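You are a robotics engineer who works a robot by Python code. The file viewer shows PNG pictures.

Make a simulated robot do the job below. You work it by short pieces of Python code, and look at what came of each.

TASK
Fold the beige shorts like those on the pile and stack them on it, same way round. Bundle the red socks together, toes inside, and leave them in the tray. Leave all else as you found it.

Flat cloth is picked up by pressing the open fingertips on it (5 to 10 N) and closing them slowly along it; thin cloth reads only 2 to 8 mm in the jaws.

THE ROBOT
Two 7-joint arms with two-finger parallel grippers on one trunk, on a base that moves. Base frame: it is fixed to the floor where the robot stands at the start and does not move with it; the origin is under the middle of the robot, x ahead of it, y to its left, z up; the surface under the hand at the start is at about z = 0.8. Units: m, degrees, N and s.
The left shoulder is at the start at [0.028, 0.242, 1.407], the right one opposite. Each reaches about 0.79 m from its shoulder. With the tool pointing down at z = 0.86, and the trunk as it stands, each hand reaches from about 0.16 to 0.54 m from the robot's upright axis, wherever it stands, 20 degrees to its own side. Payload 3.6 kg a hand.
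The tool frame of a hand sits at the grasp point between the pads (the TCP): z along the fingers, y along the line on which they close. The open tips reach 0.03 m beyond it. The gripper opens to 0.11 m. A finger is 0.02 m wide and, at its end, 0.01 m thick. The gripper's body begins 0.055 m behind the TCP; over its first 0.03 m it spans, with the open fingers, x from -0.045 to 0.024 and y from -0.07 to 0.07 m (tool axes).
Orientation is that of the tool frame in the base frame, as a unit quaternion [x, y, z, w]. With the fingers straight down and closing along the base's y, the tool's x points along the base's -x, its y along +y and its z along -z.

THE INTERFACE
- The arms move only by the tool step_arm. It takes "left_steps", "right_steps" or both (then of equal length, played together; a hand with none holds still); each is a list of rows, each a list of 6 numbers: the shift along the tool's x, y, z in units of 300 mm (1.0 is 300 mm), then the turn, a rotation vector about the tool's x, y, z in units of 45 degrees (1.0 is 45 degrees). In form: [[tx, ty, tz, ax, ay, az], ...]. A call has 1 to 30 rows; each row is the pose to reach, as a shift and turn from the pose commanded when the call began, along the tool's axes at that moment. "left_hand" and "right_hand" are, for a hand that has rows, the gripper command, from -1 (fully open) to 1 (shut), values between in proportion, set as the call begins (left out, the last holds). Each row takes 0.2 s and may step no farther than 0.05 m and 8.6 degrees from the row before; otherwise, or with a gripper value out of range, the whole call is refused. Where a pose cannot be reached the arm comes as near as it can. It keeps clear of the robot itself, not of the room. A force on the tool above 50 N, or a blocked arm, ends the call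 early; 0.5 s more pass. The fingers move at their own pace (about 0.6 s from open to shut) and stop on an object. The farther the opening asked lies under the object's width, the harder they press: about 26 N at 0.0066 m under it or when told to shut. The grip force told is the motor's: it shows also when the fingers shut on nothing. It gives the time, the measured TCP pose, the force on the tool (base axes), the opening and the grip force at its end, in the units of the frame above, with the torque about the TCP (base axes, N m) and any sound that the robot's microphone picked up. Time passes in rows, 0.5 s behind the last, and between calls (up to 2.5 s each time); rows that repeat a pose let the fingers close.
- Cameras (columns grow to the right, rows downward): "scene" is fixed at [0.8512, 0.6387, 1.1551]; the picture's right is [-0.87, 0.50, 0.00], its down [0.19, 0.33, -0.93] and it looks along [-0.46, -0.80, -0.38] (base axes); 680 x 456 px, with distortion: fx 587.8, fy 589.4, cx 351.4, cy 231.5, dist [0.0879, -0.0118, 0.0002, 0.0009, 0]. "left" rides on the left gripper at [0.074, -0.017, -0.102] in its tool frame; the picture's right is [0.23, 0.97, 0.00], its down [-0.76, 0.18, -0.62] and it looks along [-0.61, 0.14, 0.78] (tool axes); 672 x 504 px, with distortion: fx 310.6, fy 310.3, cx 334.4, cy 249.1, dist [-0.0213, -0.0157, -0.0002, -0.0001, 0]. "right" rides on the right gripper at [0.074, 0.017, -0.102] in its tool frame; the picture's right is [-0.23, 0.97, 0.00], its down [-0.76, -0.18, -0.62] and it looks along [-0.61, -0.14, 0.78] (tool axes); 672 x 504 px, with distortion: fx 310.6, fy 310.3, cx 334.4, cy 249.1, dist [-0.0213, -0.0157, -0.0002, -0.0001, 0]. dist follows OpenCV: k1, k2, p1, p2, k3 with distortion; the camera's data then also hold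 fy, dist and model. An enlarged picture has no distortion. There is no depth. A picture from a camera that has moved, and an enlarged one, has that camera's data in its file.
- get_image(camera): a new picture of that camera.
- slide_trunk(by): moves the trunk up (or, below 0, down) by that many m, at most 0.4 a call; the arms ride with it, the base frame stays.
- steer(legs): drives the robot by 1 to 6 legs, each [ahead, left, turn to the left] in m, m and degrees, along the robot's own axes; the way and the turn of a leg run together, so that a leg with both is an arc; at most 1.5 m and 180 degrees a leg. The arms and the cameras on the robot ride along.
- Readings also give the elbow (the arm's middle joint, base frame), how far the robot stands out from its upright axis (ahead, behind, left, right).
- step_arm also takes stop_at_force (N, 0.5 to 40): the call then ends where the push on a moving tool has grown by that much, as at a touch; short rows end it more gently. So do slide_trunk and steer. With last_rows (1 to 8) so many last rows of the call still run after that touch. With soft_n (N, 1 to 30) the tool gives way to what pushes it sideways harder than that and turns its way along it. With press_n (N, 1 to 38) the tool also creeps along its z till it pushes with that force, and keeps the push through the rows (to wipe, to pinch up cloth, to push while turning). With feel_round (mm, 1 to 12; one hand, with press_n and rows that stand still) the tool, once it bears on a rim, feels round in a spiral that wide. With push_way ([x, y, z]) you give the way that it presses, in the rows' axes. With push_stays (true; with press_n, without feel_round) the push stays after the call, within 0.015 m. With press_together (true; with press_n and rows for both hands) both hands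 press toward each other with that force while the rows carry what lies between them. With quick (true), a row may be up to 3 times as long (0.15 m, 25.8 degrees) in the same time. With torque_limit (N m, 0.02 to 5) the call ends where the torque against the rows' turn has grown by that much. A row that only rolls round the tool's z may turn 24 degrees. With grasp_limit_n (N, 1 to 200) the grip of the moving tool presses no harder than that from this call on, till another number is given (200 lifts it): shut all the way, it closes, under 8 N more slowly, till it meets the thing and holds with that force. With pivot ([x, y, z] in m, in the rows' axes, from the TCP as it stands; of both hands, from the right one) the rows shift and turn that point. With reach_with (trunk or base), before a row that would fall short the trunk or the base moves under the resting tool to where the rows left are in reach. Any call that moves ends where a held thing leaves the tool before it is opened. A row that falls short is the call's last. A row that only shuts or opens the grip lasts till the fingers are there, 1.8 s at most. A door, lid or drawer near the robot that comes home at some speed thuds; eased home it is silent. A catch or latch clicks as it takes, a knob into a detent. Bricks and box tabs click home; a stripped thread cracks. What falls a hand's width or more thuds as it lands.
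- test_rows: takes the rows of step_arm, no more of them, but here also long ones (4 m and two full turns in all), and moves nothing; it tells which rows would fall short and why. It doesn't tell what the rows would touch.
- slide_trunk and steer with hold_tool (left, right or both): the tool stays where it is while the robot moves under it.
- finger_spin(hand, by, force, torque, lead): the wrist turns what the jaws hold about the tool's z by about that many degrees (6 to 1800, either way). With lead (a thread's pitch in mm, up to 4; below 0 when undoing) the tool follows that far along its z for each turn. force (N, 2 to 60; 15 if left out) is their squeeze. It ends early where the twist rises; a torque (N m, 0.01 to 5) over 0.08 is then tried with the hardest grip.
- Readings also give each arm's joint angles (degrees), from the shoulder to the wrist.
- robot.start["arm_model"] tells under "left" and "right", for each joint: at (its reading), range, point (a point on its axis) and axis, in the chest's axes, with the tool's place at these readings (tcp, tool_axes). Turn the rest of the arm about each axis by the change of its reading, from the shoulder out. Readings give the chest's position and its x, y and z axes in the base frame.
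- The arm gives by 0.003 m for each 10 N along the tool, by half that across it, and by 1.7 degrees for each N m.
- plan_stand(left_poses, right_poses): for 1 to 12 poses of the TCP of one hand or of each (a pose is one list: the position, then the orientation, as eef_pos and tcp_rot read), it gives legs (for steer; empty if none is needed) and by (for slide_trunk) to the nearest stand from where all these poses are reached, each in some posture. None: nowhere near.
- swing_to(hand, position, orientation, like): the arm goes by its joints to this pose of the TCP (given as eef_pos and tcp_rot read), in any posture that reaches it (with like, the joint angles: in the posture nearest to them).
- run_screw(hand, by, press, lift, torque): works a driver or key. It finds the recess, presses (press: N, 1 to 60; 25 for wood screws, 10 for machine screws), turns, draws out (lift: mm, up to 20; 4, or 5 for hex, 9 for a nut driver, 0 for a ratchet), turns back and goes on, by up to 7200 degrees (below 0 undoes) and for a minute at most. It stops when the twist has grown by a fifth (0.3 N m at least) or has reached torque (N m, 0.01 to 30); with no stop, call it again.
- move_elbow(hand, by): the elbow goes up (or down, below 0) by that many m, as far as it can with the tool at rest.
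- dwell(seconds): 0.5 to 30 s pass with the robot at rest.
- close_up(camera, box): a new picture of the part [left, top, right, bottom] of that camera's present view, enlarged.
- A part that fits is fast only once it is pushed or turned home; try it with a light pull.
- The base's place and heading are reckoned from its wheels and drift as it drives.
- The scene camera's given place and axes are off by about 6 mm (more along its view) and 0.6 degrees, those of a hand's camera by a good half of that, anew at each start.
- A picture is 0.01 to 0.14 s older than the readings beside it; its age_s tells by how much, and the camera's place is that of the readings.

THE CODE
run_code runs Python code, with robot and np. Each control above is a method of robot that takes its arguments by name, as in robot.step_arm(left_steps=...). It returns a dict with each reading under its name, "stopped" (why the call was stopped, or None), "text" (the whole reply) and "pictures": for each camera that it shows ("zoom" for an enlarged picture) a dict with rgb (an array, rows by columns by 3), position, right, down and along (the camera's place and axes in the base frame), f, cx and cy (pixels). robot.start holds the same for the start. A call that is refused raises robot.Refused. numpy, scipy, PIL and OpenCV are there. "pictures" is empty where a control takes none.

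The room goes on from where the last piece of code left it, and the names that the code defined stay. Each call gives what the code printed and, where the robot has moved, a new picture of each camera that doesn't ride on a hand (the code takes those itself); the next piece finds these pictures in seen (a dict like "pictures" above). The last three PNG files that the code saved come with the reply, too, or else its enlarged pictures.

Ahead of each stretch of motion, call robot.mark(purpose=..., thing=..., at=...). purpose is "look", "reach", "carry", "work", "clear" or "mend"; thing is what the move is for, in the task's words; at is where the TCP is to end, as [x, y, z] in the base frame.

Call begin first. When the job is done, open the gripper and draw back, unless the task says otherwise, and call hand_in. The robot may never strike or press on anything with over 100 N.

Request:
begin()

```text
The code runs in /workdir/runs/start0.
clock: 0.0
left_eef_pos: [0.3884, 0.1336, 1.0329]
left_tcp_rot: [0.001, 1.0, -0.003, 0.002]
left_contact_force: [0.0, 0.0, 0.0]
left_wrist_torque: [0.0, 0.0, 0.0]
left_gripper_width: 0.11
left_grip_force: 0.1
left_joint angles: [35.6, 25.7, -52.4, 103.5, 89.7, -129.3, 101.3]
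left_elbow: [0.207, 0.3562, 1.177]
right_eef_pos: [0.4618, -0.2479, 1.0453]
right_tcp_rot: [0.001, 1.0, 0.0, 0.003]
right_contact_force: [0.0, 0.0, 0.0]
right_wrist_torque: [0.0, 0.0, 0.0]
right_gripper_width: 0.11
right_grip_force: 0.0
right_joint angles: [28.5, -12.9, 15.4, 90.2, 100.2, 147.8, 103.7]
right_elbow: [0.1931, -0.18, 1.1481]
trunk travel left (down, up): [-0.521, 0.242]
robot x, y, heading: [0.0032, 0.0005, 0.1]
stands out: [0.51, 0.27, 0.43, 0.32]
chest position: [0.0082, 0.0001, 1.4077]
chest axes: [[0.9998, 0.0, -0.022], [0.0, 1.0, 0.0], [0.022, 0.0, 0.9998]]
at 0 s; pictures: scene
```

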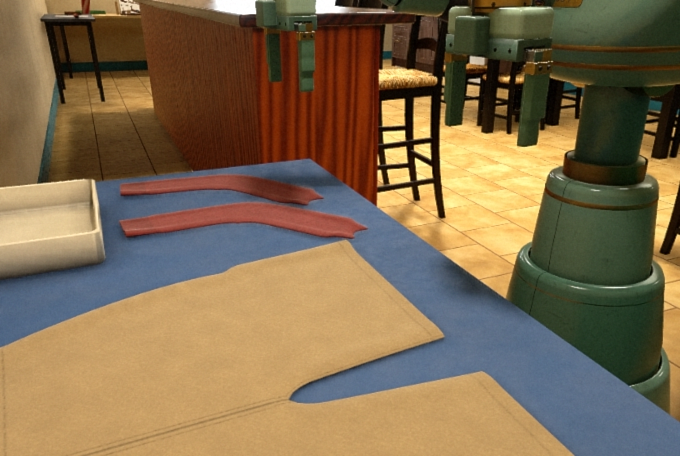

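```python
from PIL import Image
import cv2, json
print(robot.start.keys())
print(robot.start['arm_model'])
def save(p,name):
    Image.fromarray(p['rgb']).save(name)
pics={}
for c in ['left','right','scene']:
    r=robot.get_image(camera=c)
    p=r['pictures'][c]
    pics[c]=p
    print(c,{k:v for k,v in p.items() if k!='rgb'})
    save(p,f'{c}0.png')
print(r['text'])
```

```text
dict_keys(['stopped', 'text', 'clock', 'left_eef_pos', 'left_tcp_rot', 'left_contact_force', 'left_wrist_torque', 'left_gripper_width', 'left_grip_force', 'left_joint angles', 'left_elbow', 'right_eef_pos', 'right_tcp_rot', 'right_contact_force', 'right_wrist_torque', 'right_gripper_width', 'right_grip_force', 'right_joint angles', 'right_elbow', 'trunk travel left (down, up)', 'robot x, y, heading', 'stands out', 'chest position', 'chest axes', 'pictures', 'arm_model'])
{'left': {'at': [35.61, 25.73, -52.43, 103.45, 89.74, -129.26, 101.28], 'range': [[-66.0, 170.0], [-23.0, 147.0], [-147.0, 147.0], [2.0, 144.0], [-164.0, 164.0], [-164.0, 164.0], [-172.0, 172.0]], 'point': [[0.0194, 0.1736, 0.0003], [0.0194, 0.2417, 0.0003], [0.0686, 0.2823, -0.0683], [0.2035, 0.3563, -0.226], [0.2742, 0.2905, -0.2238], [0.3829, 0.1347, -0.176], [0.3843, 0.1344, -0.231]], 'axis': [[0.0, -1.0, 0.0], [0.8127, 0.0, 0.5826], [-0.5249, -0.4342, 0.7321], [-0.49, -0.5492, -0.677], [-0.5548, 0.7955, -0.2437], [-0.8616, 0.1739, 0.4768], [-0.0261, 0.006, 0.9996]], 'slides': [False, False, False, False, False, False, False], 'tcp': [0.3879, 0.1336, -0.3659], 'tool_axes': [[-0.9997, 0.0018, -0.0261], [0.0019, 1.0, -0.006], [0.0261, -0.006, -0.9996]]}, 'right': {'at': [28.47, -12.9, 15.43, 90.16, 100.2, 147.82, 103.71], 'range': [[-66.0, 170.0], [-23.0, 147.0], [-147.0, 147.0], [2.0, 144.0], [-164.0, 164.0], [-164.0, 164.0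], [-172.0, 172.0]], 'point': [[0.0194, -0.1737, 0.0002], [0.0194, -0.2417, 0.0002], [0.063, -0.2208, -0.0799], [0.19, -0.1797, -0.2552], [0.2843, -0.1971, -0.2423], [0.4555, -0.248, -0.1621], [0.4571, -0.248, -0.217]], 'axis': [[0.0, -1.0, 0.0], [-0.8789, 0.0, -0.477], [0.465, 0.2233, -0.8567], [-0.1312, -0.9396, -0.3161], [0.8743, -0.26, 0.4099], [0.8557, 0.2037, -0.4757], [0.0289, -0.0001, -0.9996]], 'slides': [False, False, False, False, False, False, False], 'tcp': [0.461, -0.2481, -0.352], 'tool_axes': [[-0.9996, 0.0017, -0.0289], [0.0017, 1.0, -0.0001], [0.0289, -0.0001, -0.9996]]}}
left {'position': array([0.3133, 0.1172, 1.1343]), 'right': array([-0.2251,  0.9743, -0.0081]), 'down': array([0.759 , 0.1805, 0.6256]), 'along': array([ 0.611 ,  0.1347, -0.7801]), 'f': 310.6, 'cx': 334.4, 'cy': 249.1, 'fy': 310.3, 'dist': array([-0.0213, -0.0157, -0.0002, -0.0001,  0.    ]), 'model': 'radial', 'age_s': 0.039}
right {'position': array([ 0.3868, -0.2302,  1.1475]), 'right': array([2.294e-01, 9.734e-01, 3.000e-04]), 'down': array([ 0.7564, -0.1786,  0.6293]), 'along': array([ 0.6126, -0.1441, -0.7772]), 'f': 310.6, 'cx': 334.4, 'cy': 249.1, 'fy': 310.3, 'dist': array([-0.0213, -0.0157, -0.0002, -0.0001,  0.    ]), 'model': 'radial', 'age_s': 0.041}
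scene {'position': array([0.8512, 0.6387, 1.1551]), 'right': array([-0.8685,  0.4957,  0.    ]), 'down': array([ 0.1873,  0.3282, -0.9258]), 'along': array([-0.4589, -0.8041, -0.3779]), 'f': 587.8, 'cx': 351.4, 'cy': 231.5, 'fy': 589.4, 'dist': array([ 0.0879, -0.0118,  0.0002,  0.0009,  0.    ]), 'model': 'radial', 'age_s': 0.043}
taken
at 0 s; pictures: left0.png, right0.png, scene0.png
```

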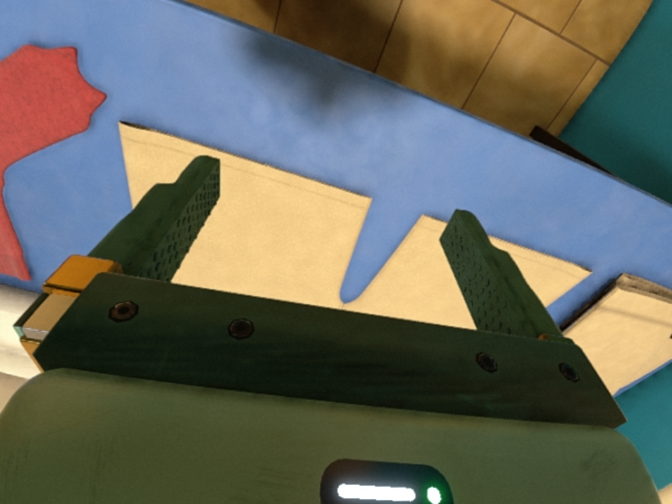

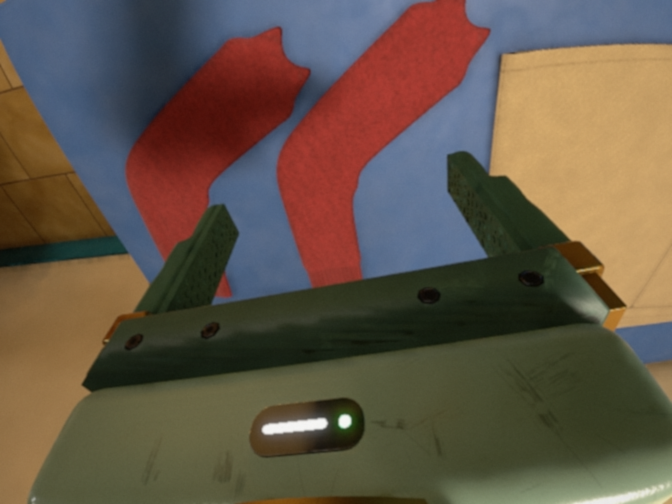

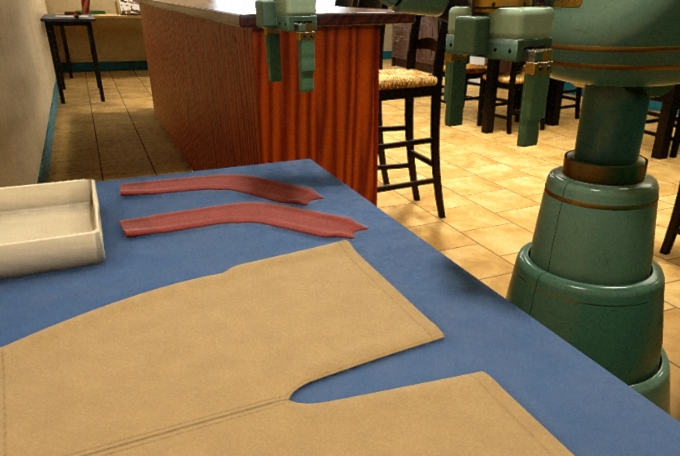

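```python
from scipy.spatial.transform import Rotation as Rot
def K(p):
    return np.array([[p['f'],0,p['cx']],[0,p.get('fy',p['f']),p['cy']],[0,0,1.]])
def Dd(p):
    d=p.get('dist',None)
    return np.zeros(5) if d is None else np.array(d,float)
def Rc(p):
    return np.array([p['right'],p['down'],p['along']],float)
def ray(p,uv):
    uv=np.array(uv,float).reshape(-1,1,2)
    n=cv2.undistortPoints(uv,K(p),Dd(p)).reshape(-1,2)
    d=np.c_[n,np.ones(len(n))]@Rc(p)
    return d/np.linalg.norm(d,axis=1,keepdims=True)
def bp(p,uv,z=0.8):
    d=ray(p,uv); o=np.array(p['position'])
    t=(z-o[2])/d[:,2]
    return o+d*t[:,None]
def proj(p,P):
    P=np.array(P,float).reshape(-1,3)
    c=(P-np.array(p['position']))@Rc(p).T
    zz=c[:,2]
    x=c[:,0]/np.maximum(zz,1e-6);y=c[:,1]/np.maximum(zz,1e-6)
    k1,k2,p1,p2,k3=Dd(p)
    r2=x*x+y*y
    f=1+k1*r2+k2*r2*r2+k3*r2**3
    xd=x*f+2*p1*x*y+p2*(r2+2*x*x); yd=y*f+p1*(r2+2*y*y)+2*p2*x*y
    Km=K(p)
    u=Km[0,0]*xd+Km[0,2]; v=Km[1,1]*yd+Km[1,2]
    bad=(zz<=0.01)|(r2>2.6)
    u[bad]=-1e4;v[bad]=-1e4
    return np.c_[u,v]
def ortho(p,xr=(0.15,1.0),yr=(-0.65,0.8),z=0.8,res=0.0015,grid=0.1):
    # image up = +x, image left = +y
    xs=np.arange(xr[1],xr[0],-res); ys=np.arange(yr[1],yr[0],-res)
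    X,Y=np.meshgrid(xs,ys,indexing='ij')
    uv=proj(p,np.c_[X.ravel(),Y.ravel(),np.full(X.size,z)]).astype(np.float32)
    im=cv2.remap(p['rgb'],uv[:,0].reshape(X.shape),uv[:,1].reshape(X.shape),cv2.INTER_CUBIC if False else cv2.INTER_LINEAR)
    im=np.ascontiguousarray(im)
    if grid:
        ov=im.copy()
        for x in np.arange(np.ceil(xr[0]/grid)*grid,xr[1],grid):
            r=int(round((xr[1]-x)/res)); cv2.line(ov,(0,r),(im.shape[1],r),(255,255,255),1)
        for y in np.arange(np.ceil(yr[0]/grid)*grid,yr[1],grid):
            c=int(round((yr[1]-y)/res)); cv2.line(ov,(c,0),(c,im.shape[0]),(255,255,255),1)
        im=cv2.addWeighted(ov,0.35,im,0.65,0)
        for x in np.arange(np.ceil(xr[0]/grid)*grid,xr[1],grid):
            r=int(round((xr[1]-x)/res)); cv2.putText(im,f'{x:.2f}',(2,r-2),0,0.4,(0,255,0),1)
        for y in np.arange(np.ceil(yr[0]/grid)*grid,yr[1],grid):
            c=int(round((yr[1]-y)/res)); cv2.putText(im,f'{y:.2f}',(c+2,12),0,0.4,(0,255,0),1)
    return im
def tri(pa,ua,pb,ub):
    da=ray(pa,ua)[0];db=ray(pb,ub)[0];oa=np.array(pa['position']);ob=np.array(pb['position'])
    t=np.linalg.lstsq(np.c_[da,-db],ob-oa,rcond=None)[0]
    A=oa+t[0]*da;B=ob+t[1]*db
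    return (A+B)/2,np.linalg.norm(A-B)
for c in ['left','right','scene']:
    Image.fromarray(ortho(pics[c])).save(f'o_{c}.png')
print(tri(pics['left'],(120,122),pics['right'],(501,54)))
print(tri(pics['left'],(120,122),pics['scene'],(347,240)))
print(tri(pics['left'],(371,198),pics['scene'],(444,336)))
print(tri(pics['left'],(422,215),pics['scene'],(482,371)))
print(tri(pics['left'],(346,303),pics['scene'],(289,399)))
print(tri(pics['left'],(107,96),pics['right'],(490,30)))
```

```text
(array([ 0.45901729, -0.08336886,  0.80322489]), np.float64(0.002277235602189086))
(array([ 0.45294137, -0.07711067,  0.80897007]), np.float64(0.005889422049003945))
(array([0.4849889 , 0.20084768, 0.80173394]), np.float64(0.0028376089402502593))
(array([0.49291439, 0.27069449, 0.80223008]), np.float64(0.003661177077974078))
(array([0.67721506, 0.21715541, 0.80200761]), np.float64(0.0009122753627752281))
(array([ 0.43619067, -0.09389629,  0.8004928 ]), np.float64(0.0037780691613487874))
at 0 s; pictures: o_left.png, o_right.png, o_scene.png
```

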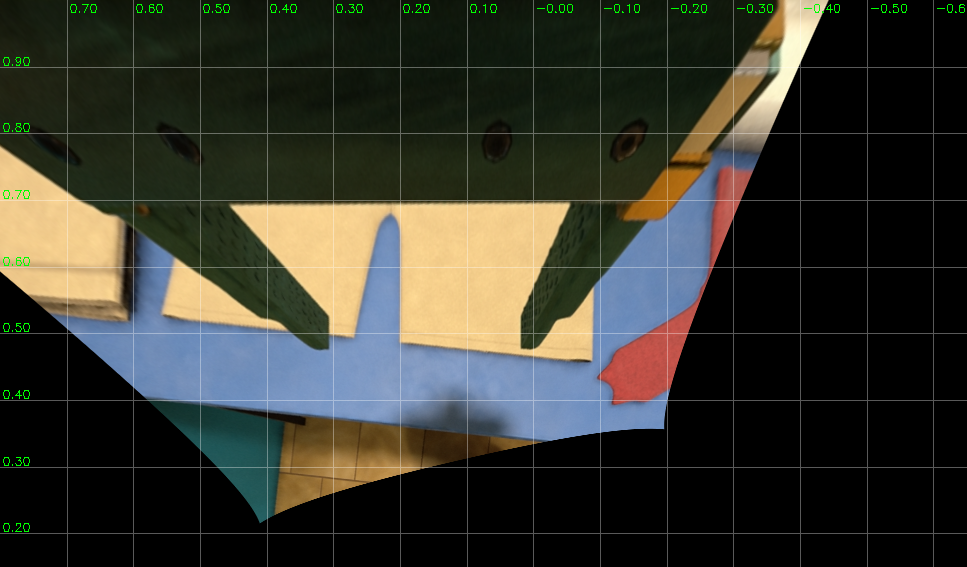

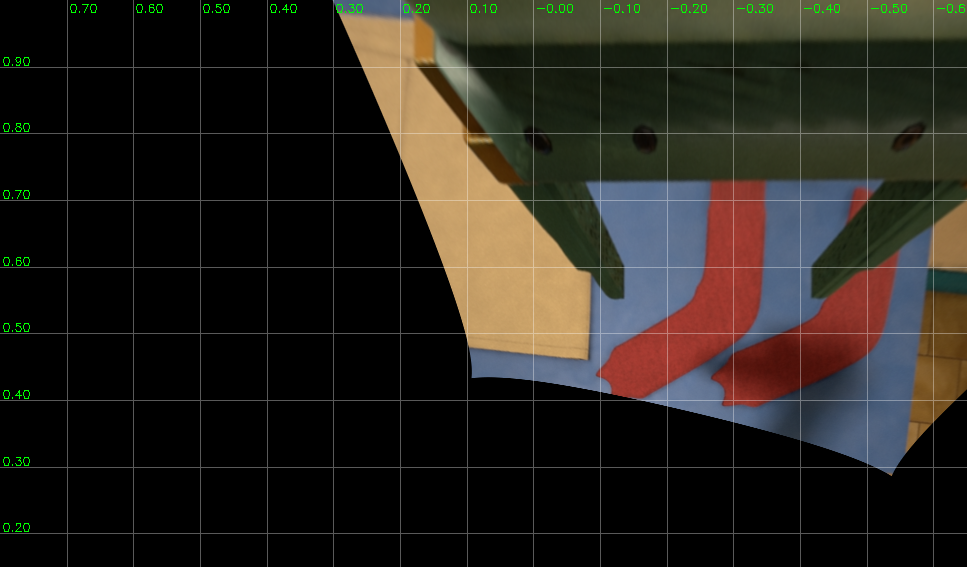

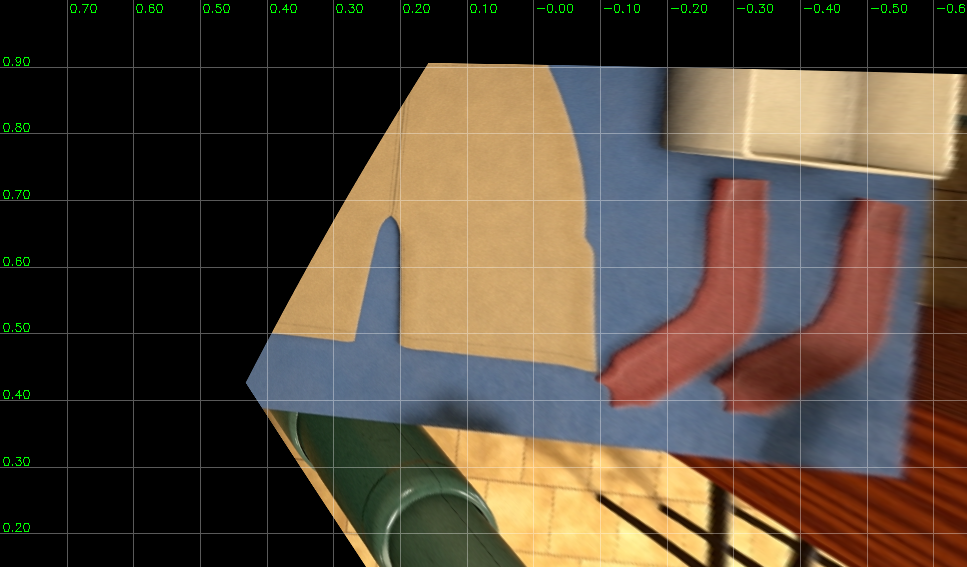

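```python
r=robot.close_up(camera='left',box=[520,240,672,420]); z1=r['pictures']['zoom']; save(z1,'z1.png'); print(z1['rgb'].shape,{k:v for k,v in z1.items() if k!='rgb'})
r=robot.close_up(camera='scene',box=[100,150,250,260]); z2=r['pictures']['zoom']; save(z2,'z2.png')
r=robot.close_up(camera='scene',box=[240,150,390,260]); z3=r['pictures']['zoom']; save(z3,'z3.png')
```

```text
(506, 672, 3) {'position': array([0.3133, 0.1172, 1.1343]), 'right': array([-0.2251,  0.9743, -0.0081]), 'down': array([0.759 , 0.1805, 0.6256]), 'along': array([ 0.611 ,  0.1347, -0.7801]), 'f': 795.4, 'cx': -378.6, 'cy': 24.4, 'age_s': 0.039}
at 0 s; pictures: z1.png, z2.png, z3.png
```

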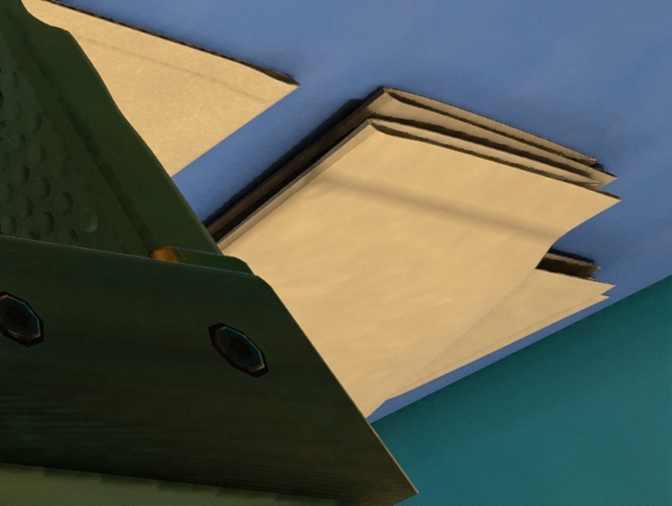

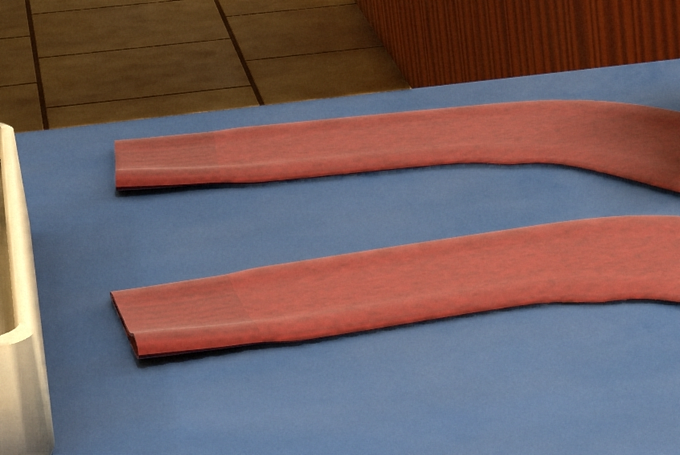

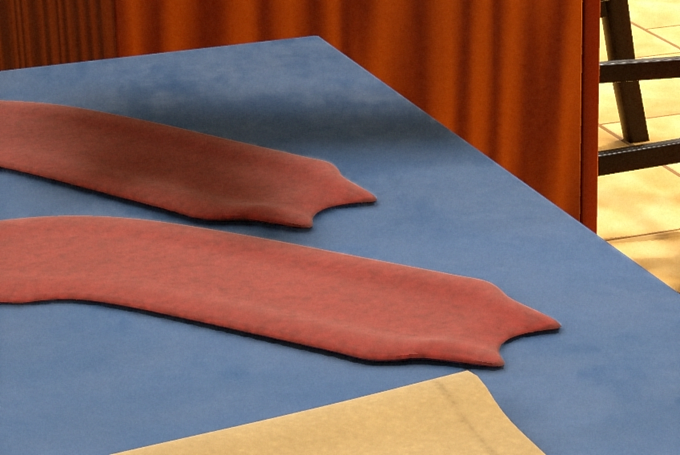

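```python
Image.fromarray(ortho(z1,xr=(0.4,1.0),yr=(0.4,1.1),z=0.825,res=0.0008,grid=0.05)).save('o_pile.png')
r=robot.close_up(camera='left',box=[590,260,672,322]); z4=r['pictures']['zoom']; save(z4,'z4.png')
r=robot.close_up(camera='left',box=[600,300,672,400]); z5=r['pictures']['zoom']; save(z5,'z5.png')
```

```text
at 0 s; pictures: o_pile.png, z4.png, z5.png
```

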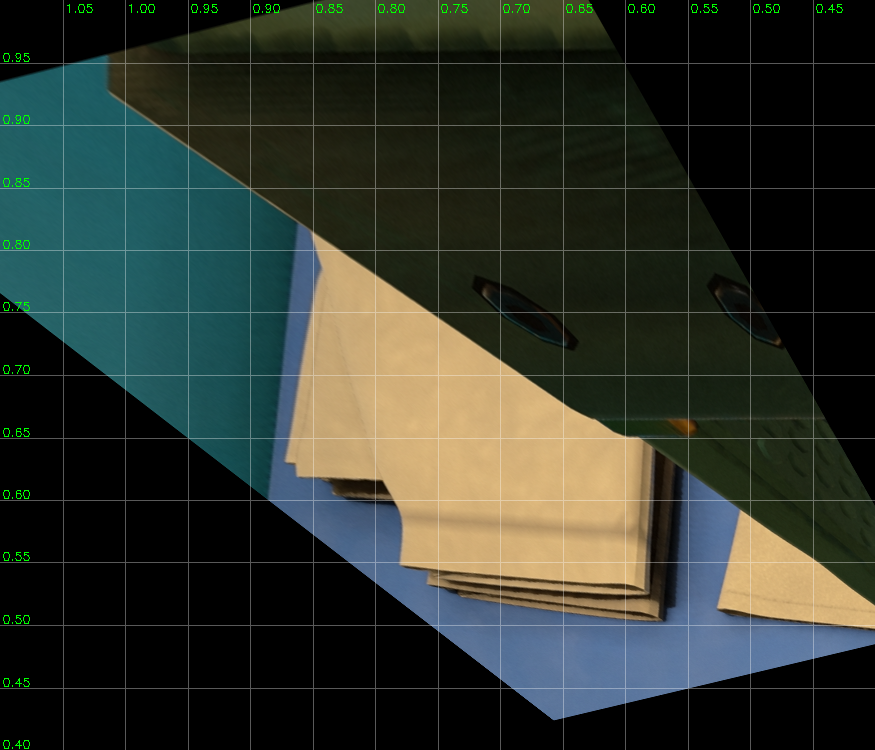

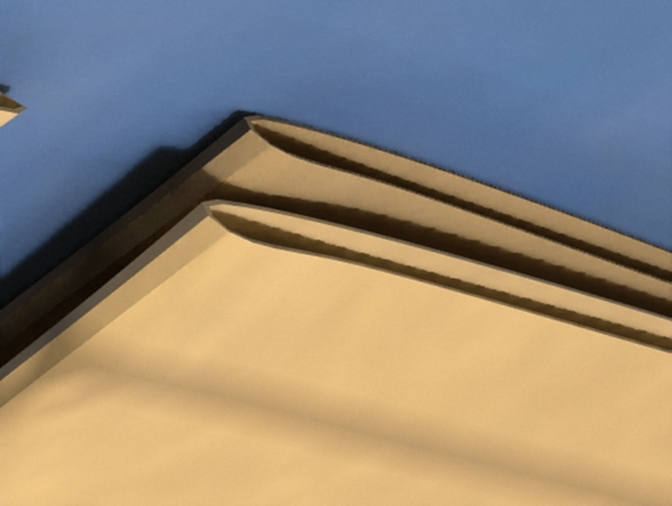

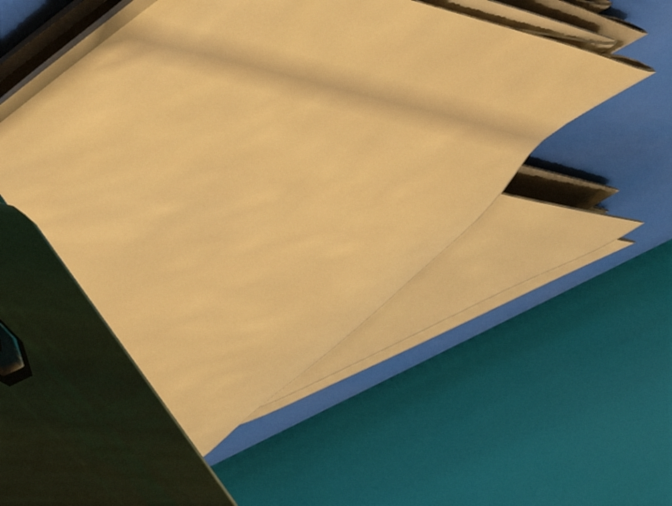

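```python
def quat(R): return Rot.from_matrix(R).as_quat().tolist()
R0=np.array([[-1,0,0],[0,1,0],[0,0,-1.]])
def Rt(yaw=0,tilt=0,tdir=0):
    # yaw about base z of the straight-down tool; tilt: fingertips swing toward direction tdir (deg in base)
    ax=np.array([np.sin(np.radians(tdir)),-np.cos(np.radians(tdir)),0])
    return Rot.from_rotvec(ax*np.radians(tilt)).as_matrix()@Rot.from_euler('z',yaw,degrees=True).as_matrix()@R0
print(Rt(0,30,0))
for x in [0.6,0.7,0.8,0.95]:
  for t in [0,30,50]:
    try:
        r=robot.plan_stand(left_poses=[[x,0.24,0.83]+quat(Rt(0,t))])
        print(x,t,r['text'])
    except robot.Refused as e: print(x,t,'ref',e)
```

```text
[[-0.8660254  0.         0.5      ]
 [ 0.         1.         0.       ]
 [-0.5        0.        -0.8660254]]
0.6 0 legs: []
by: -0.4
0.6 30 legs: []
by: -0.2
0.6 50 legs: []
by: -0.2
0.7 0 legs: [[0.075, 0.0, 0.0]]
by: -0.4
0.7 30 legs: []
by: -0.4
0.7 50 legs: []
by: -0.3
0.8 0 legs: [[0.225, 0.0, 0.0], [0.0, 0.0, -15.0]]
by: -0.2
0.8 30 legs: [[0.15, 0.0, 0.0]]
by: -0.3
0.8 50 legs: []
by: -0.5
0.95 0 legs: [[0.225, 0.15, 0.0], [0.0, 0.0, -60.0]]
by: -0.3
0.95 30 legs: [[0.225, 0.225, 0.0], [0.0, 0.0, -30.0]]
by: -0.3
0.95 50 legs: [[0.15, 0.0, 0.0], [0.0, 0.0, -30.0]]
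by: -0.3
at 0 s; pictures: scene
```

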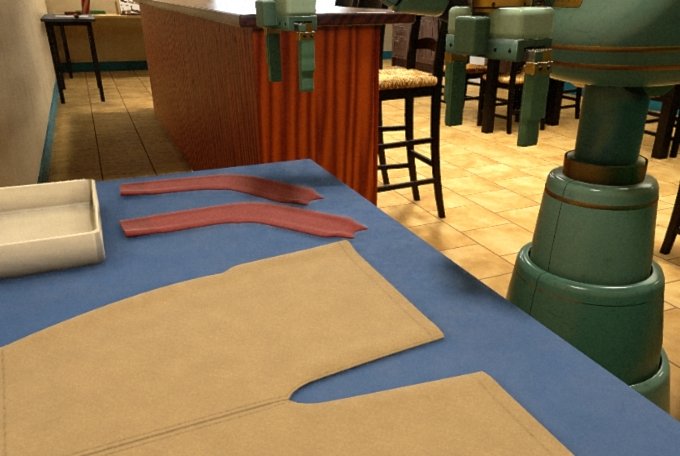

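```python
r=robot.close_up(camera='scene',box=[380,300,520,400]); save(r['pictures']['zoom'],'z1.png')
r=robot.close_up(camera='left',box=[330,170,450,260]); save(r['pictures']['zoom'],'z2.png')
r=robot.close_up(camera='left',box=[480,60,672,220]); save(r['pictures']['zoom'],'z3.png')
```

```text
at 0 s; pictures: z1.png, z2.png, z3.png
```

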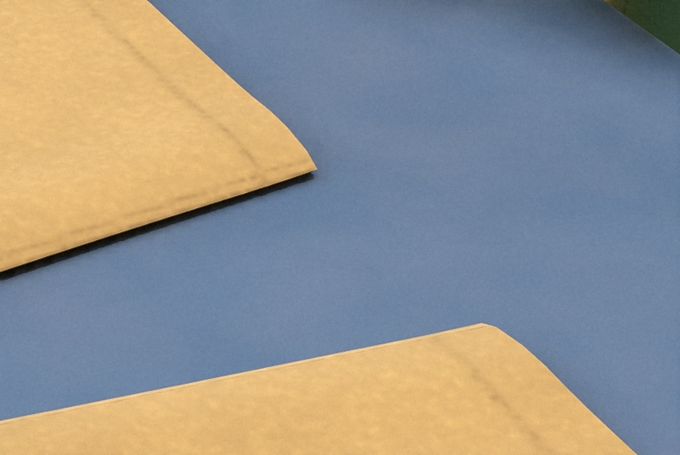

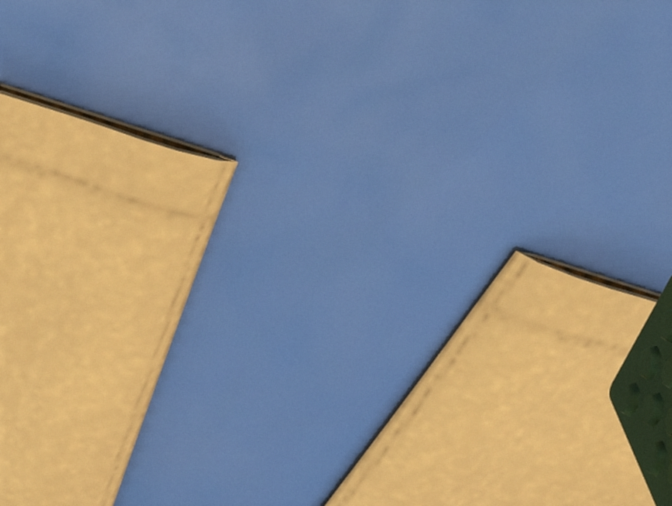

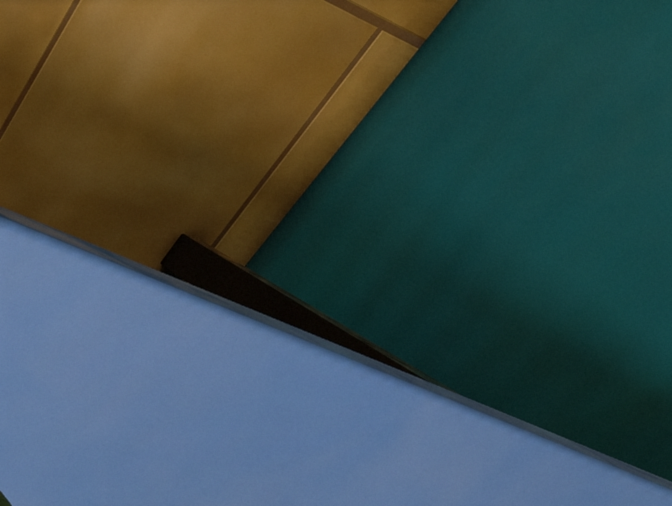

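```python
from scipy.spatial.transform import Slerp
from scipy.optimize import least_squares
AM=robot.start['arm_model']
S={'r':robot.start}
def upd(r):
    if 'left_eef_pos' in r: S['r']=r
    return r
def pose(h):
    r=S['r']; return np.array(r[h+'_eef_pos'],float),Rot.from_quat(r[h+'_tcp_rot']).as_matrix()
def rows_from(p0,R_0,poses):
    out=[]
    for p,R in poses:
        t=R_0.T@(np.array(p)-p0)/0.3
        a=Rot.from_matrix(R_0.T@R).as_rotvec()/np.radians(45)
        out.append([float(v) for v in np.r_[t,a]])
    return out
def ease(n,kind='s'):
    t=np.arange(1,n+1)/n
    if kind=='lin': return t
    return 0.5*t+0.5*(1-np.cos(np.pi*t))/2
def path(wps,n=None,vmax=0.04,wmax=7.5,kind='s',smooth=True):
    # wps: list of (p,R), first is the start; returns n poses along a rounded path
    P=np.array([w[0] for w in wps],float); Rs=Rot.from_matrix([w[1] for w in wps])
    seg=[max(np.linalg.norm(P[i+1]-P[i])/vmax,np.degrees((Rs[i].inv()*Rs[i+1]).magnitude())/wmax,1e-3) for i in range(len(P)-1)]
    s=np.r_[0,np.cumsum(seg)]
    if n is None: n=max(2,int(np.ceil(s[-1]*(1.3 if kind=='s' else 1.0))))
    q=np.clip(ease(n,kind)*s[-1],0,s[-1])
    if smooth and len(P)>2:
        from scipy.interpolate import PchipInterpolator
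        pp=PchipInterpolator(s,P)(q)
    else: pp=np.array([np.interp(q,s,P[:,k]) for k in range(3)]).T
    rr=Slerp(s,Rs)(q).as_matrix()
    return list(zip(pp,rr))
def brief(r):
    keys=['clock','stopped','robot x, y, heading','chest position']
    print({k:r.get(k) for k in keys})
    for h in ['left','right']:
        print(h,'pos',r[h+'_eef_pos'],'F',r[h+'_contact_force'],'w',r[h+'_gripper_width'],'g',r[h+'_grip_force'],'q',r[h+'_joint angles'],'el',r[h+'_elbow'])
def plan(L=None,R=None,**kw):
    # L,R: lists of waypoints (without the start)
    ps={}
    for h,w in (('left',L),('right',R)):
        if w is not None: ps[h]=[pose(h)]+list(w)
    n=kw.pop('n',None)
    if n is None: n=max(len(path(w,**kw)) for w in ps.values())
    return {h:path(w,n=n,**kw) for h,w in ps.items()}
def torows(pl,base=None):
    return {h+'_steps':rows_from(*((base or {}).get(h) or pose(h)),pl[h]) for h in pl}
def test(pl):
    r=robot.test_rows(**torows(pl)); print(r['text']); return r
def run(pl,base=None,quiet=False,**kw):
    r=upd(robot.step_arm(**torows(pl,base),**kw))
    if not quiet:
        brief(r)
        for h in pl:
            p,R=pose(h); print(h,'err mm',np.round((p-pl[h][-1][0])*1000,1),'deg',round(np.degrees(Rot.from_matrix(R.T@pl[h][-1][1]).magnitude()),1))
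    return r
def shot(c,name=None):
    p=robot.get_image(camera=c)['pictures'][c]
    if name: save(p,name)
    return p
def zoom(c,box,name=None):
    p=robot.close_up(camera=c,box=[int(b) for b in box])['pictures']['zoom']
    if name: save(p,name)
    return p
def fk(h,q,full=False):
    m=AM[h]; Rr=np.eye(3); t=np.zeros(3); pts=[]
    for i in range(7):
        a=np.array(m['axis'][i]); a=a/np.linalg.norm(a); pt=np.array(m['point'][i])
        pts.append(Rr@pt+t)
        Ri=Rot.from_rotvec(a*np.radians(q[i]-m['at'][i])).as_matrix()
        t=Rr@(pt-Ri@pt)+t; Rr=Rr@Ri
    p=Rr@np.array(m['tcp'])+t; Rm=Rr@np.array(m['tool_axes']).T
    return (p,Rm,pts) if full else (p,Rm)
def chest_at(x,y,hd,z):
    Rz=Rot.from_euler('z',hd,degrees=True).as_matrix()
    return np.array([x,y,z])+Rz@np.array([0.005,0,0]), Rz@Rot.from_euler('y',1.2,degrees=True).as_matrix()
def ik(h,p,R,ch,q0):
    cp,cR=ch; pl=cR.T@(np.array(p)-cp); Rl=cR.T@R
    lo=np.array(AM[h]['range'])[:,0]+3; hi=np.array(AM[h]['range'])[:,1]-3
    q0=np.clip(np.array(q0,float),lo+0.1,hi-0.1)
    def f(q):
        a,b=fk(h,q)
        return np.r_[(a-pl)*1000,Rot.from_matrix(b.T@Rl).as_rotvec()*200,(q-q0)*0.01]
    s=least_squares(f,q0,bounds=(lo,hi),max_nfev=60)
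    e=f(s.x); return s.x,np.linalg.norm(e[:3]),np.degrees(np.linalg.norm(e[3:6])/200)
print(fk('left',AM['left']['at']))
pl=plan(L=[((0.45,0.42,1.24),Rt(0,20,0))],R=[((0.47,-0.14,1.24),Rt(0,20,0))])
print(len(pl['left'])); test(pl)
```

```text
(array([ 0.3879,  0.1336, -0.3659]), array([[-0.9997,  0.0019,  0.0261],
       [ 0.0018,  1.    , -0.006 ],
       [-0.0261, -0.006 , -0.9996]]))
12
every row is in reach
at 0 s; pictures: scene
```

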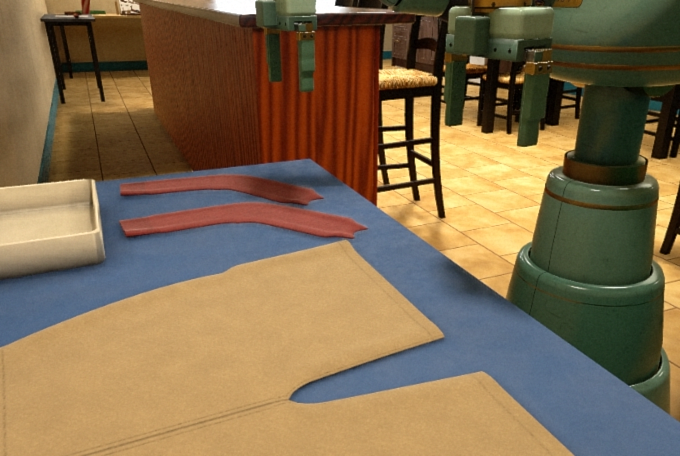

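```python
robot.mark(purpose='look',thing='the pile and the waistband of the beige shorts',at=[0.47,0.47,1.24])
pl=plan(L=[((0.47,0.47,1.24),Rt(0,17,0))],R=[((0.47,-0.14,1.24),Rt(0,20,0))])
t=test(pl)
r=run(pl)
pL1=shot('left','l.png'); pR1=shot('right','r.png')
```

```text
every row is in reach
{'clock': 4.1, 'stopped': None, 'robot x, y, heading': [0.0032, 0.0005, 0.1], 'chest position': [0.0082, 0.0003, 1.408]}
left pos [0.4695, 0.4699, 1.24] F [-0.4, -0.1, 0.0] w 0.11 g 0.0 q [41.4, 60.5, -17.3, 95.1, 107.3, -124.9, 56.9] el [0.153, 0.509, 1.303]
right pos [0.4699, -0.1405, 1.2402] F [0.1, -0.3, 0.0] w 0.11 g 0.1 q [55.1, 21.7, -41.5, 110.4, 147.3, 165.1, 157.8] el [0.281, -0.3389, 1.2502]
left err mm [-0.5 -0.1  0. ] deg 0.1
right err mm [-0.1 -0.5  0.2] deg 0.4
at 4 s; pictures: scene, l.png, r.png
```

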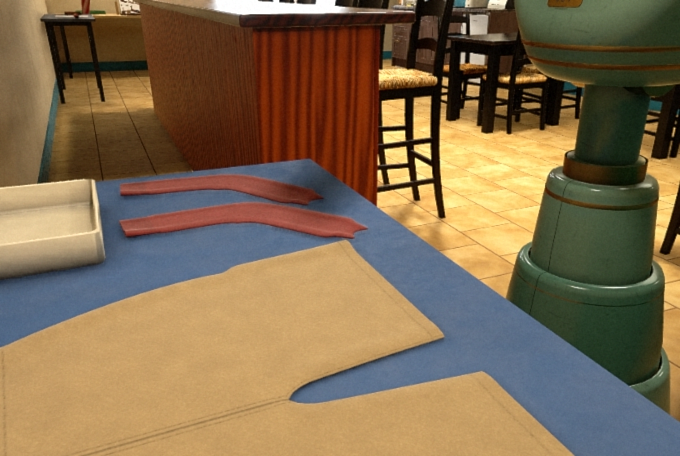

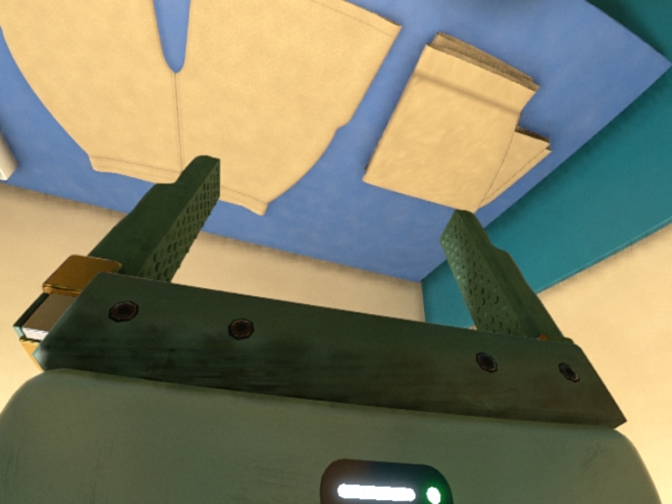

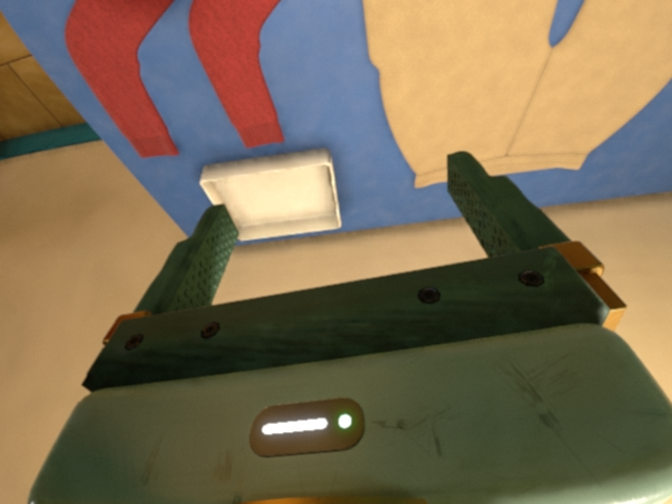

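```python
zp=zoom('left',[340,20,580,220],'z1.png')
Image.fromarray(ortho(pL1,xr=(0.35,1.2),yr=(-0.2,1.0),z=0.805,res=0.0012)).save('o1.png')
Image.fromarray(ortho(pR1,xr=(0.35,1.2),yr=(-0.65,0.55),z=0.805,res=0.0012)).save('o2.png')
```

```text
at 4 s; pictures: z1.png, o1.png, o2.png
```

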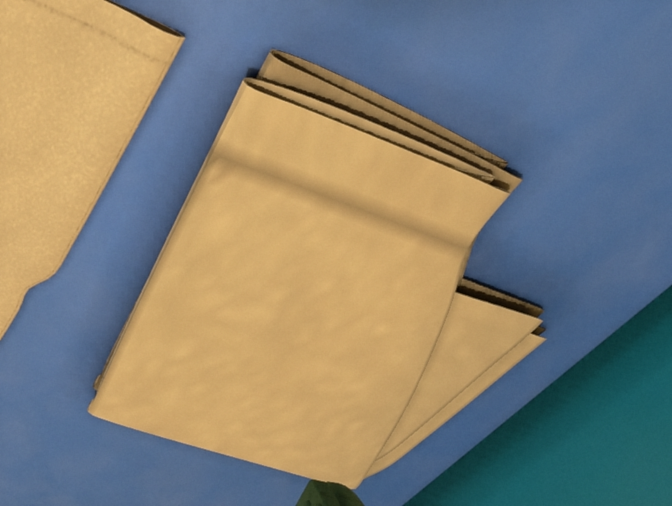

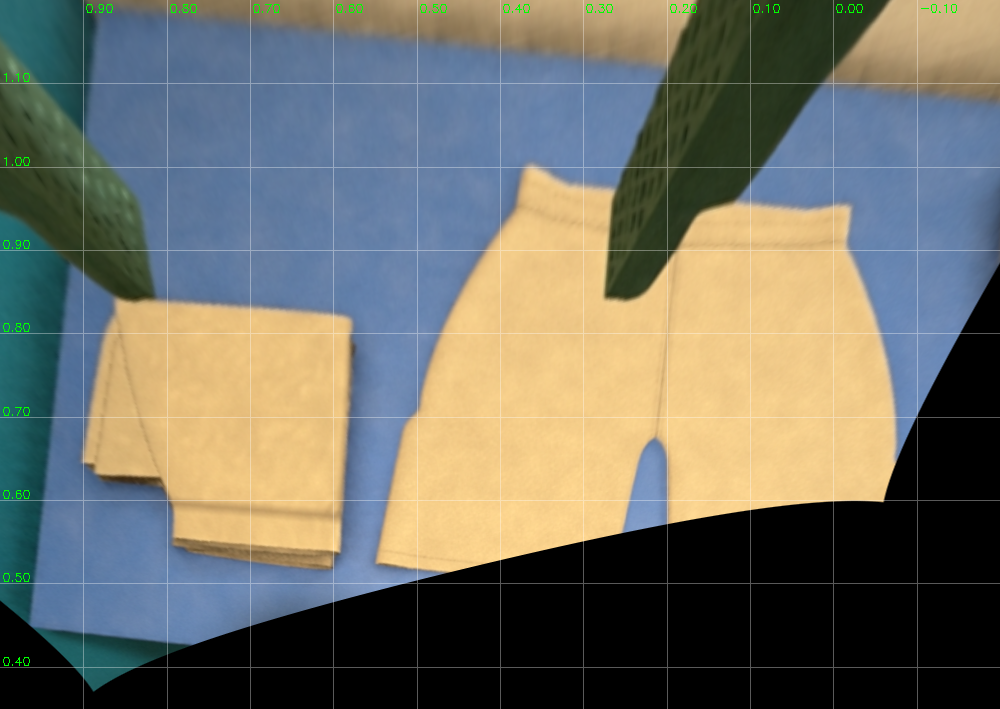

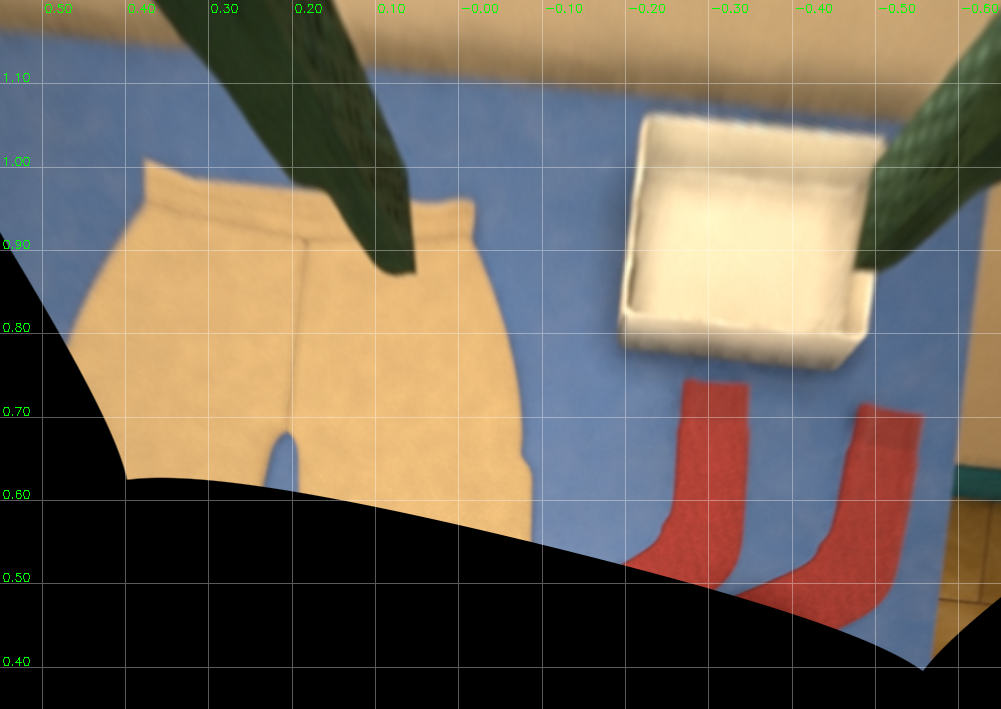

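```python
for n,a,b in [('top waist fold corner',(370,120),(245,80)),('top waist outer',(620,199),(509,192)),('low waist fold',(384,88),(273,51)),('hem outer top',(614,287),(542,320)),('hem outer 2',(609,297),(545,340)),('low waist outer',(616,177),(522,178)),('shorts L hem',(298,84),(185,38))]:
    print(n,np.round(tri(z1,a,zp,b)[0],4),round(tri(z1,a,zp,b)[1],4))
for z in [0.82,0.83,0.84]:
    print(z,np.round(bp(zp,[(88,410),(356,488)],z),3).tolist())
za=zoom('left',[60,120,300,240]); zb=zoom('right',[400,110,620,220])
save(za,'z1.png'); save(zb,'z2.png')
zc=zoom('left',[350,90,430,200],'z3.png')
```

```text
top waist fold corner [0.5307 0.5907 0.82  ] 0.0021
top waist outer [0.5482 0.7801 0.8246] 0.0003
low waist fold [0.519  0.6044 0.8025] 0.0012
hem outer top [0.6249 0.8747 0.8207] 0.0006
hem outer 2 [0.6408 0.8942 0.8163] 0.0011
low waist outer [0.5445 0.7923 0.8083] 0.0001
shorts L hem [0.5248 0.5509 0.8057] 0.0001
0.82 [[0.804, 0.576, 0.82], [0.828, 0.853, 0.82]]
0.83 [[0.795, 0.574, 0.83], [0.818, 0.845, 0.83]]
0.84 [[0.786, 0.571, 0.84], [0.809, 0.837, 0.84]]
at 4 s; pictures: z1.png, z2.png, z3.png
```

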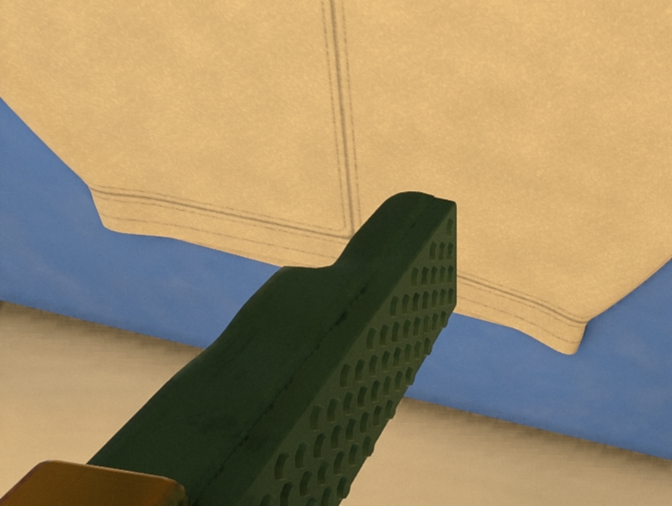

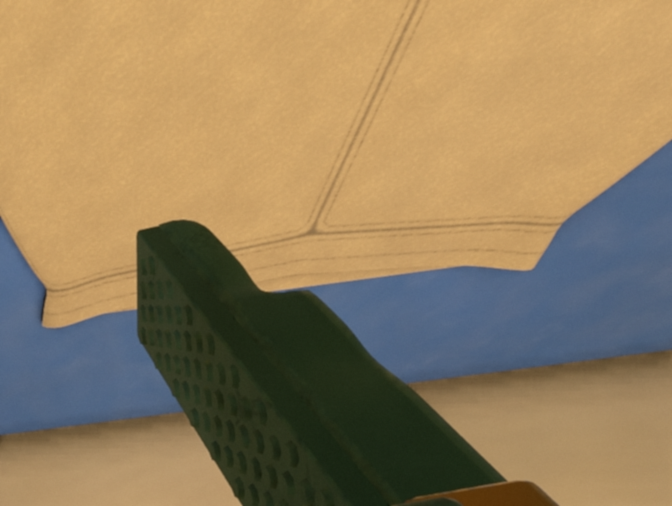

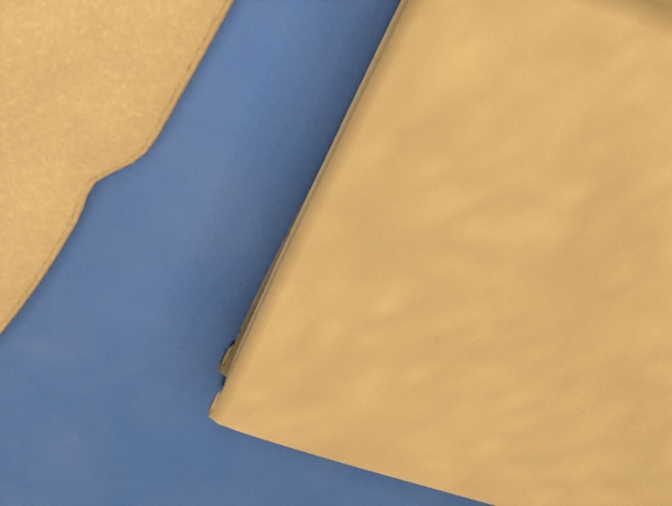

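```python
ps=shot('scene')
zs=zoom('scene',[480,0,680,456],'z1.png')
# silhouette points -> distance of the ray from the robot's axis, and height there
for n,uv in [('chest L',(515,5)),('chest L2',(522,50)),('chest L3',(545,75)),('chest bot',(583,86)),('col1 L',(584,100)),('col1 R',(651,100)),('ring L',(565,155)),('col2 top L',(546,180)),('col2 top R',(659,190)),('col2 bot L',(533,245)),('col3 top L',(519,255)),('col3 top R',(665,280)),('col3 bot R',(662,360)),('col4 R',(670,370))]:
    d=ray(ps,uv)[0]; o=np.array(ps['position']); a=np.array([0.005,0.0])
    t=((a-o[:2])@d[:2])/(d[:2]@d[:2]); P=o+t*d
    print(n,'r',round(np.linalg.norm(P[:2]-a),3),'z',round(P[2],3))
TH=-6.5; O=np.array([0.492,0.233])
eu=np.array([np.cos(np.radians(TH)),np.sin(np.radians(TH))]); ev=np.array([-eu[1],eu[0]])
def W(u,v,z): return np.r_[O+u*eu+v*ev,z]
def UV(p): p=np.array(p,float).reshape(-1,3)[:,:2]-O; return np.c_[p@eu,p@ev]
print('left cam',np.round(UV(bp(za,[(105,229),(90,186),(352,237),(588,321),(573,355)],0.805)),3).tolist())
print('right cam',np.round(UV(bp(zb,[(44,327),(47,289),(314,232),(566,218),(535,270)],0.805)),3).tolist())
print('hems',np.round(UV(bp(pics['left'],[(120,122),(371,198),(422,215),(591,271),(346,303)],0.804)),3).tolist())
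print('edge',np.round(UV(bp(pics['left'],[(180,0),(400,82),(660,198)],0.8)),3).tolist(), np.round(UV(bp(ps,[(310,158),(500,295),(679,420)],0.8)),3).tolist())
print('pile',np.round(UV([[0.5307,0.5907,0.82],[0.5482,0.7801,0.82],[0.795,0.574,0.83],[0.818,0.845,0.83],[0.6249,0.8747,0.82]]),3).tolist())
```

```text
chest L r 0.164 z 1.128
chest L2 r 0.145 z 1.061
chest L3 r 0.105 z 1.022
chest bot r 0.045 z 1.006
col1 L r 0.04 z 0.984
col1 R r 0.055 z 0.989
ring L r 0.056 z 0.891
col2 top L r 0.081 z 0.844
col2 top R r 0.092 z 0.848
col2 bot L r 0.088 z 0.719
col3 top L r 0.111 z 0.697
col3 top R r 0.128 z 0.696
col3 bot R r 0.149 z 0.546
col4 R r 0.163 z 0.532
left cam [[0.49, -0.199], [0.442, -0.197], [0.416, 0.002], [0.439, 0.202], [0.492, 0.196]]
right cam [[0.493, -0.195], [0.449, -0.198], [0.424, 0.001], [0.444, 0.198], [0.5, 0.206]]
hems [[0.001, -0.318], [-0.003, -0.034], [-0.003, 0.036], [-0.003, 0.319], [0.183, 0.005]]
edge [[-0.125, -0.265], [-0.128, -0.058], [-0.129, 0.311]] [[-0.12, -0.803], [-0.121, -0.088], [-0.124, 0.16]]
pile [[-0.002, 0.36], [-0.006, 0.55], [0.262, 0.373], [0.255, 0.645], [0.059, 0.653]]
at 4 s; pictures: z1.png
```

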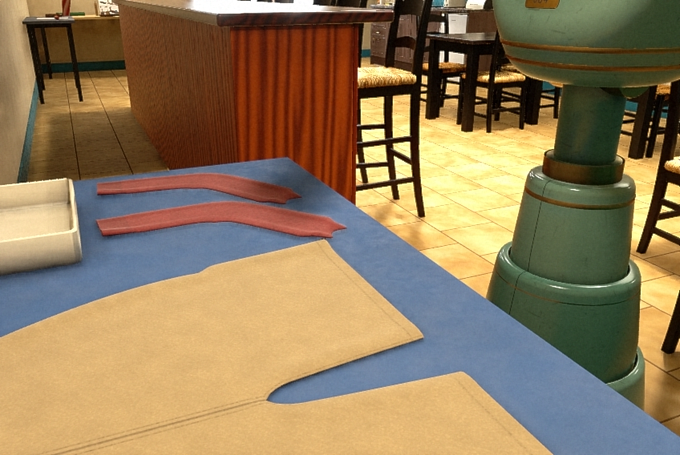

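```python
print('wall foot',np.round(UV(bp(pics['left'],[(652,5),(610,64),(563,132)],0.0)),3).tolist())
print('leg foot',np.round(UV(bp(pics['left'],[(535,126),(530,135),(552,134)],0.0)),3).tolist())
print('table left edge',np.round(UV(bp(pL1,[(670,66),(540,180),(421,281)],0.8)),3).tolist())
print('robot',UV([[0.0032,0.0005,0]]))
def RS(yaw=0,tu=0,tv=0):
    # tool in the shorts' frame: yaw, then fingertips tilted toward +u by tu and toward +v by tv
    t=np.hypot(tu,tv); d=np.degrees(np.arctan2(tv,tu))
    return Rt(yaw+TH,t,d+TH)
def virt(stand,p,R):
    # pose as seen from a stand (u,v,heading,chest z), put in front of the robot as it stands now
    x,y,hd=S['r']['robot x, y, heading']; zc=S['r']['chest position'][2]
    b=W(stand[0],stand[1],stand[3]); Rz=Rot.from_euler('z',hd-(stand[2]+TH),degrees=True).as_matrix()
    return Rz@(np.array(p)-b)+np.array([x,y,zc]), Rz@R
def vtest(seq):
    # seq: list of (stand,Lpose,Rpose)
    pl={'left':[virt(s,*l) for s,l,r in seq],'right':[virt(s,*r) for s,l,r in seq]}
    return test(pl)
ZC=1.187
A=(-0.30,-0.15,-30,ZC); B=(-0.30,0.38,-47,ZC)
seq=[(A,(W(0.02,0.27,0.95),RS(0)),(W(0.04,-0.305,0.95),RS(-90))),
     (A,(W(0.02,0.27,0.835),RS(0)),(W(0.04,-0.305,0.835),RS(-90))),
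     (A,(W(-0.09,0.28,0.835),RS(0)),(W(-0.07,-0.295,0.835),RS(-90))),
     (A,(W(0.05,0.15,0.95),RS(-40)),(W(-0.07,-0.295,0.835),RS(-90))),
     (A,(W(0.335,-0.175,0.90),RS(-90)),(W(-0.07,-0.295,0.835),RS(-90))),
     (A,(W(0.335,-0.175,0.835),RS(-90)),(W(-0.04,-0.295,0.835),RS(-90))),
     (A,(W(0.31,-0.145,0.92),RS(-90)),(W(-0.04,-0.21,1.0),RS(-90))),
     (B,(W(0.31,0.165,0.92),RS(-90,0,-15)),(W(-0.04,0.23,1.0),RS(-90))),
     (B,(W(0.31,0.195,0.84),RS(-90,0,-30)),(W(-0.04,0.315,0.84),RS(-90,0,-20)))]
r=vtest(seq)
```

```text
wall foot [[-0.541, 0.756], [-0.34, 0.747], [-0.102, 0.76]]
leg foot [[-0.082, 0.647], [-0.049, 0.652], [-0.081, 0.726]]
table left edge [[-0.121, 0.727], [0.143, 0.727], [0.619, 0.735]]
robot [[-0.45933818 -0.28633919]]
left hand would fall short: row 4, 5 (row 4: joint 4 at its end (1 is at the shoulder); short by 0.111 m and 20.0 degrees; another posture of the arm reaches the last pose; with reach_with the robot looks for a place from which the rows are in reach)
right hand would fall short: row 1, 2, 3, 4, 5, 6, 7, 8, 9 (row 1: joint 6, 7 at its end (1 is at the shoulder); short by 0.185 m and 55.0 degrees; no clear posture reaches the last pose from here; it does with the base -0.071 m ahead and 0.071 to the left; it does with the tool turned by [0.0, 15.0, -4.0] degrees about the base axes; with reach_with the robot looks for a place from which the rows are in reach)
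at 4 s; pictures: scene
```

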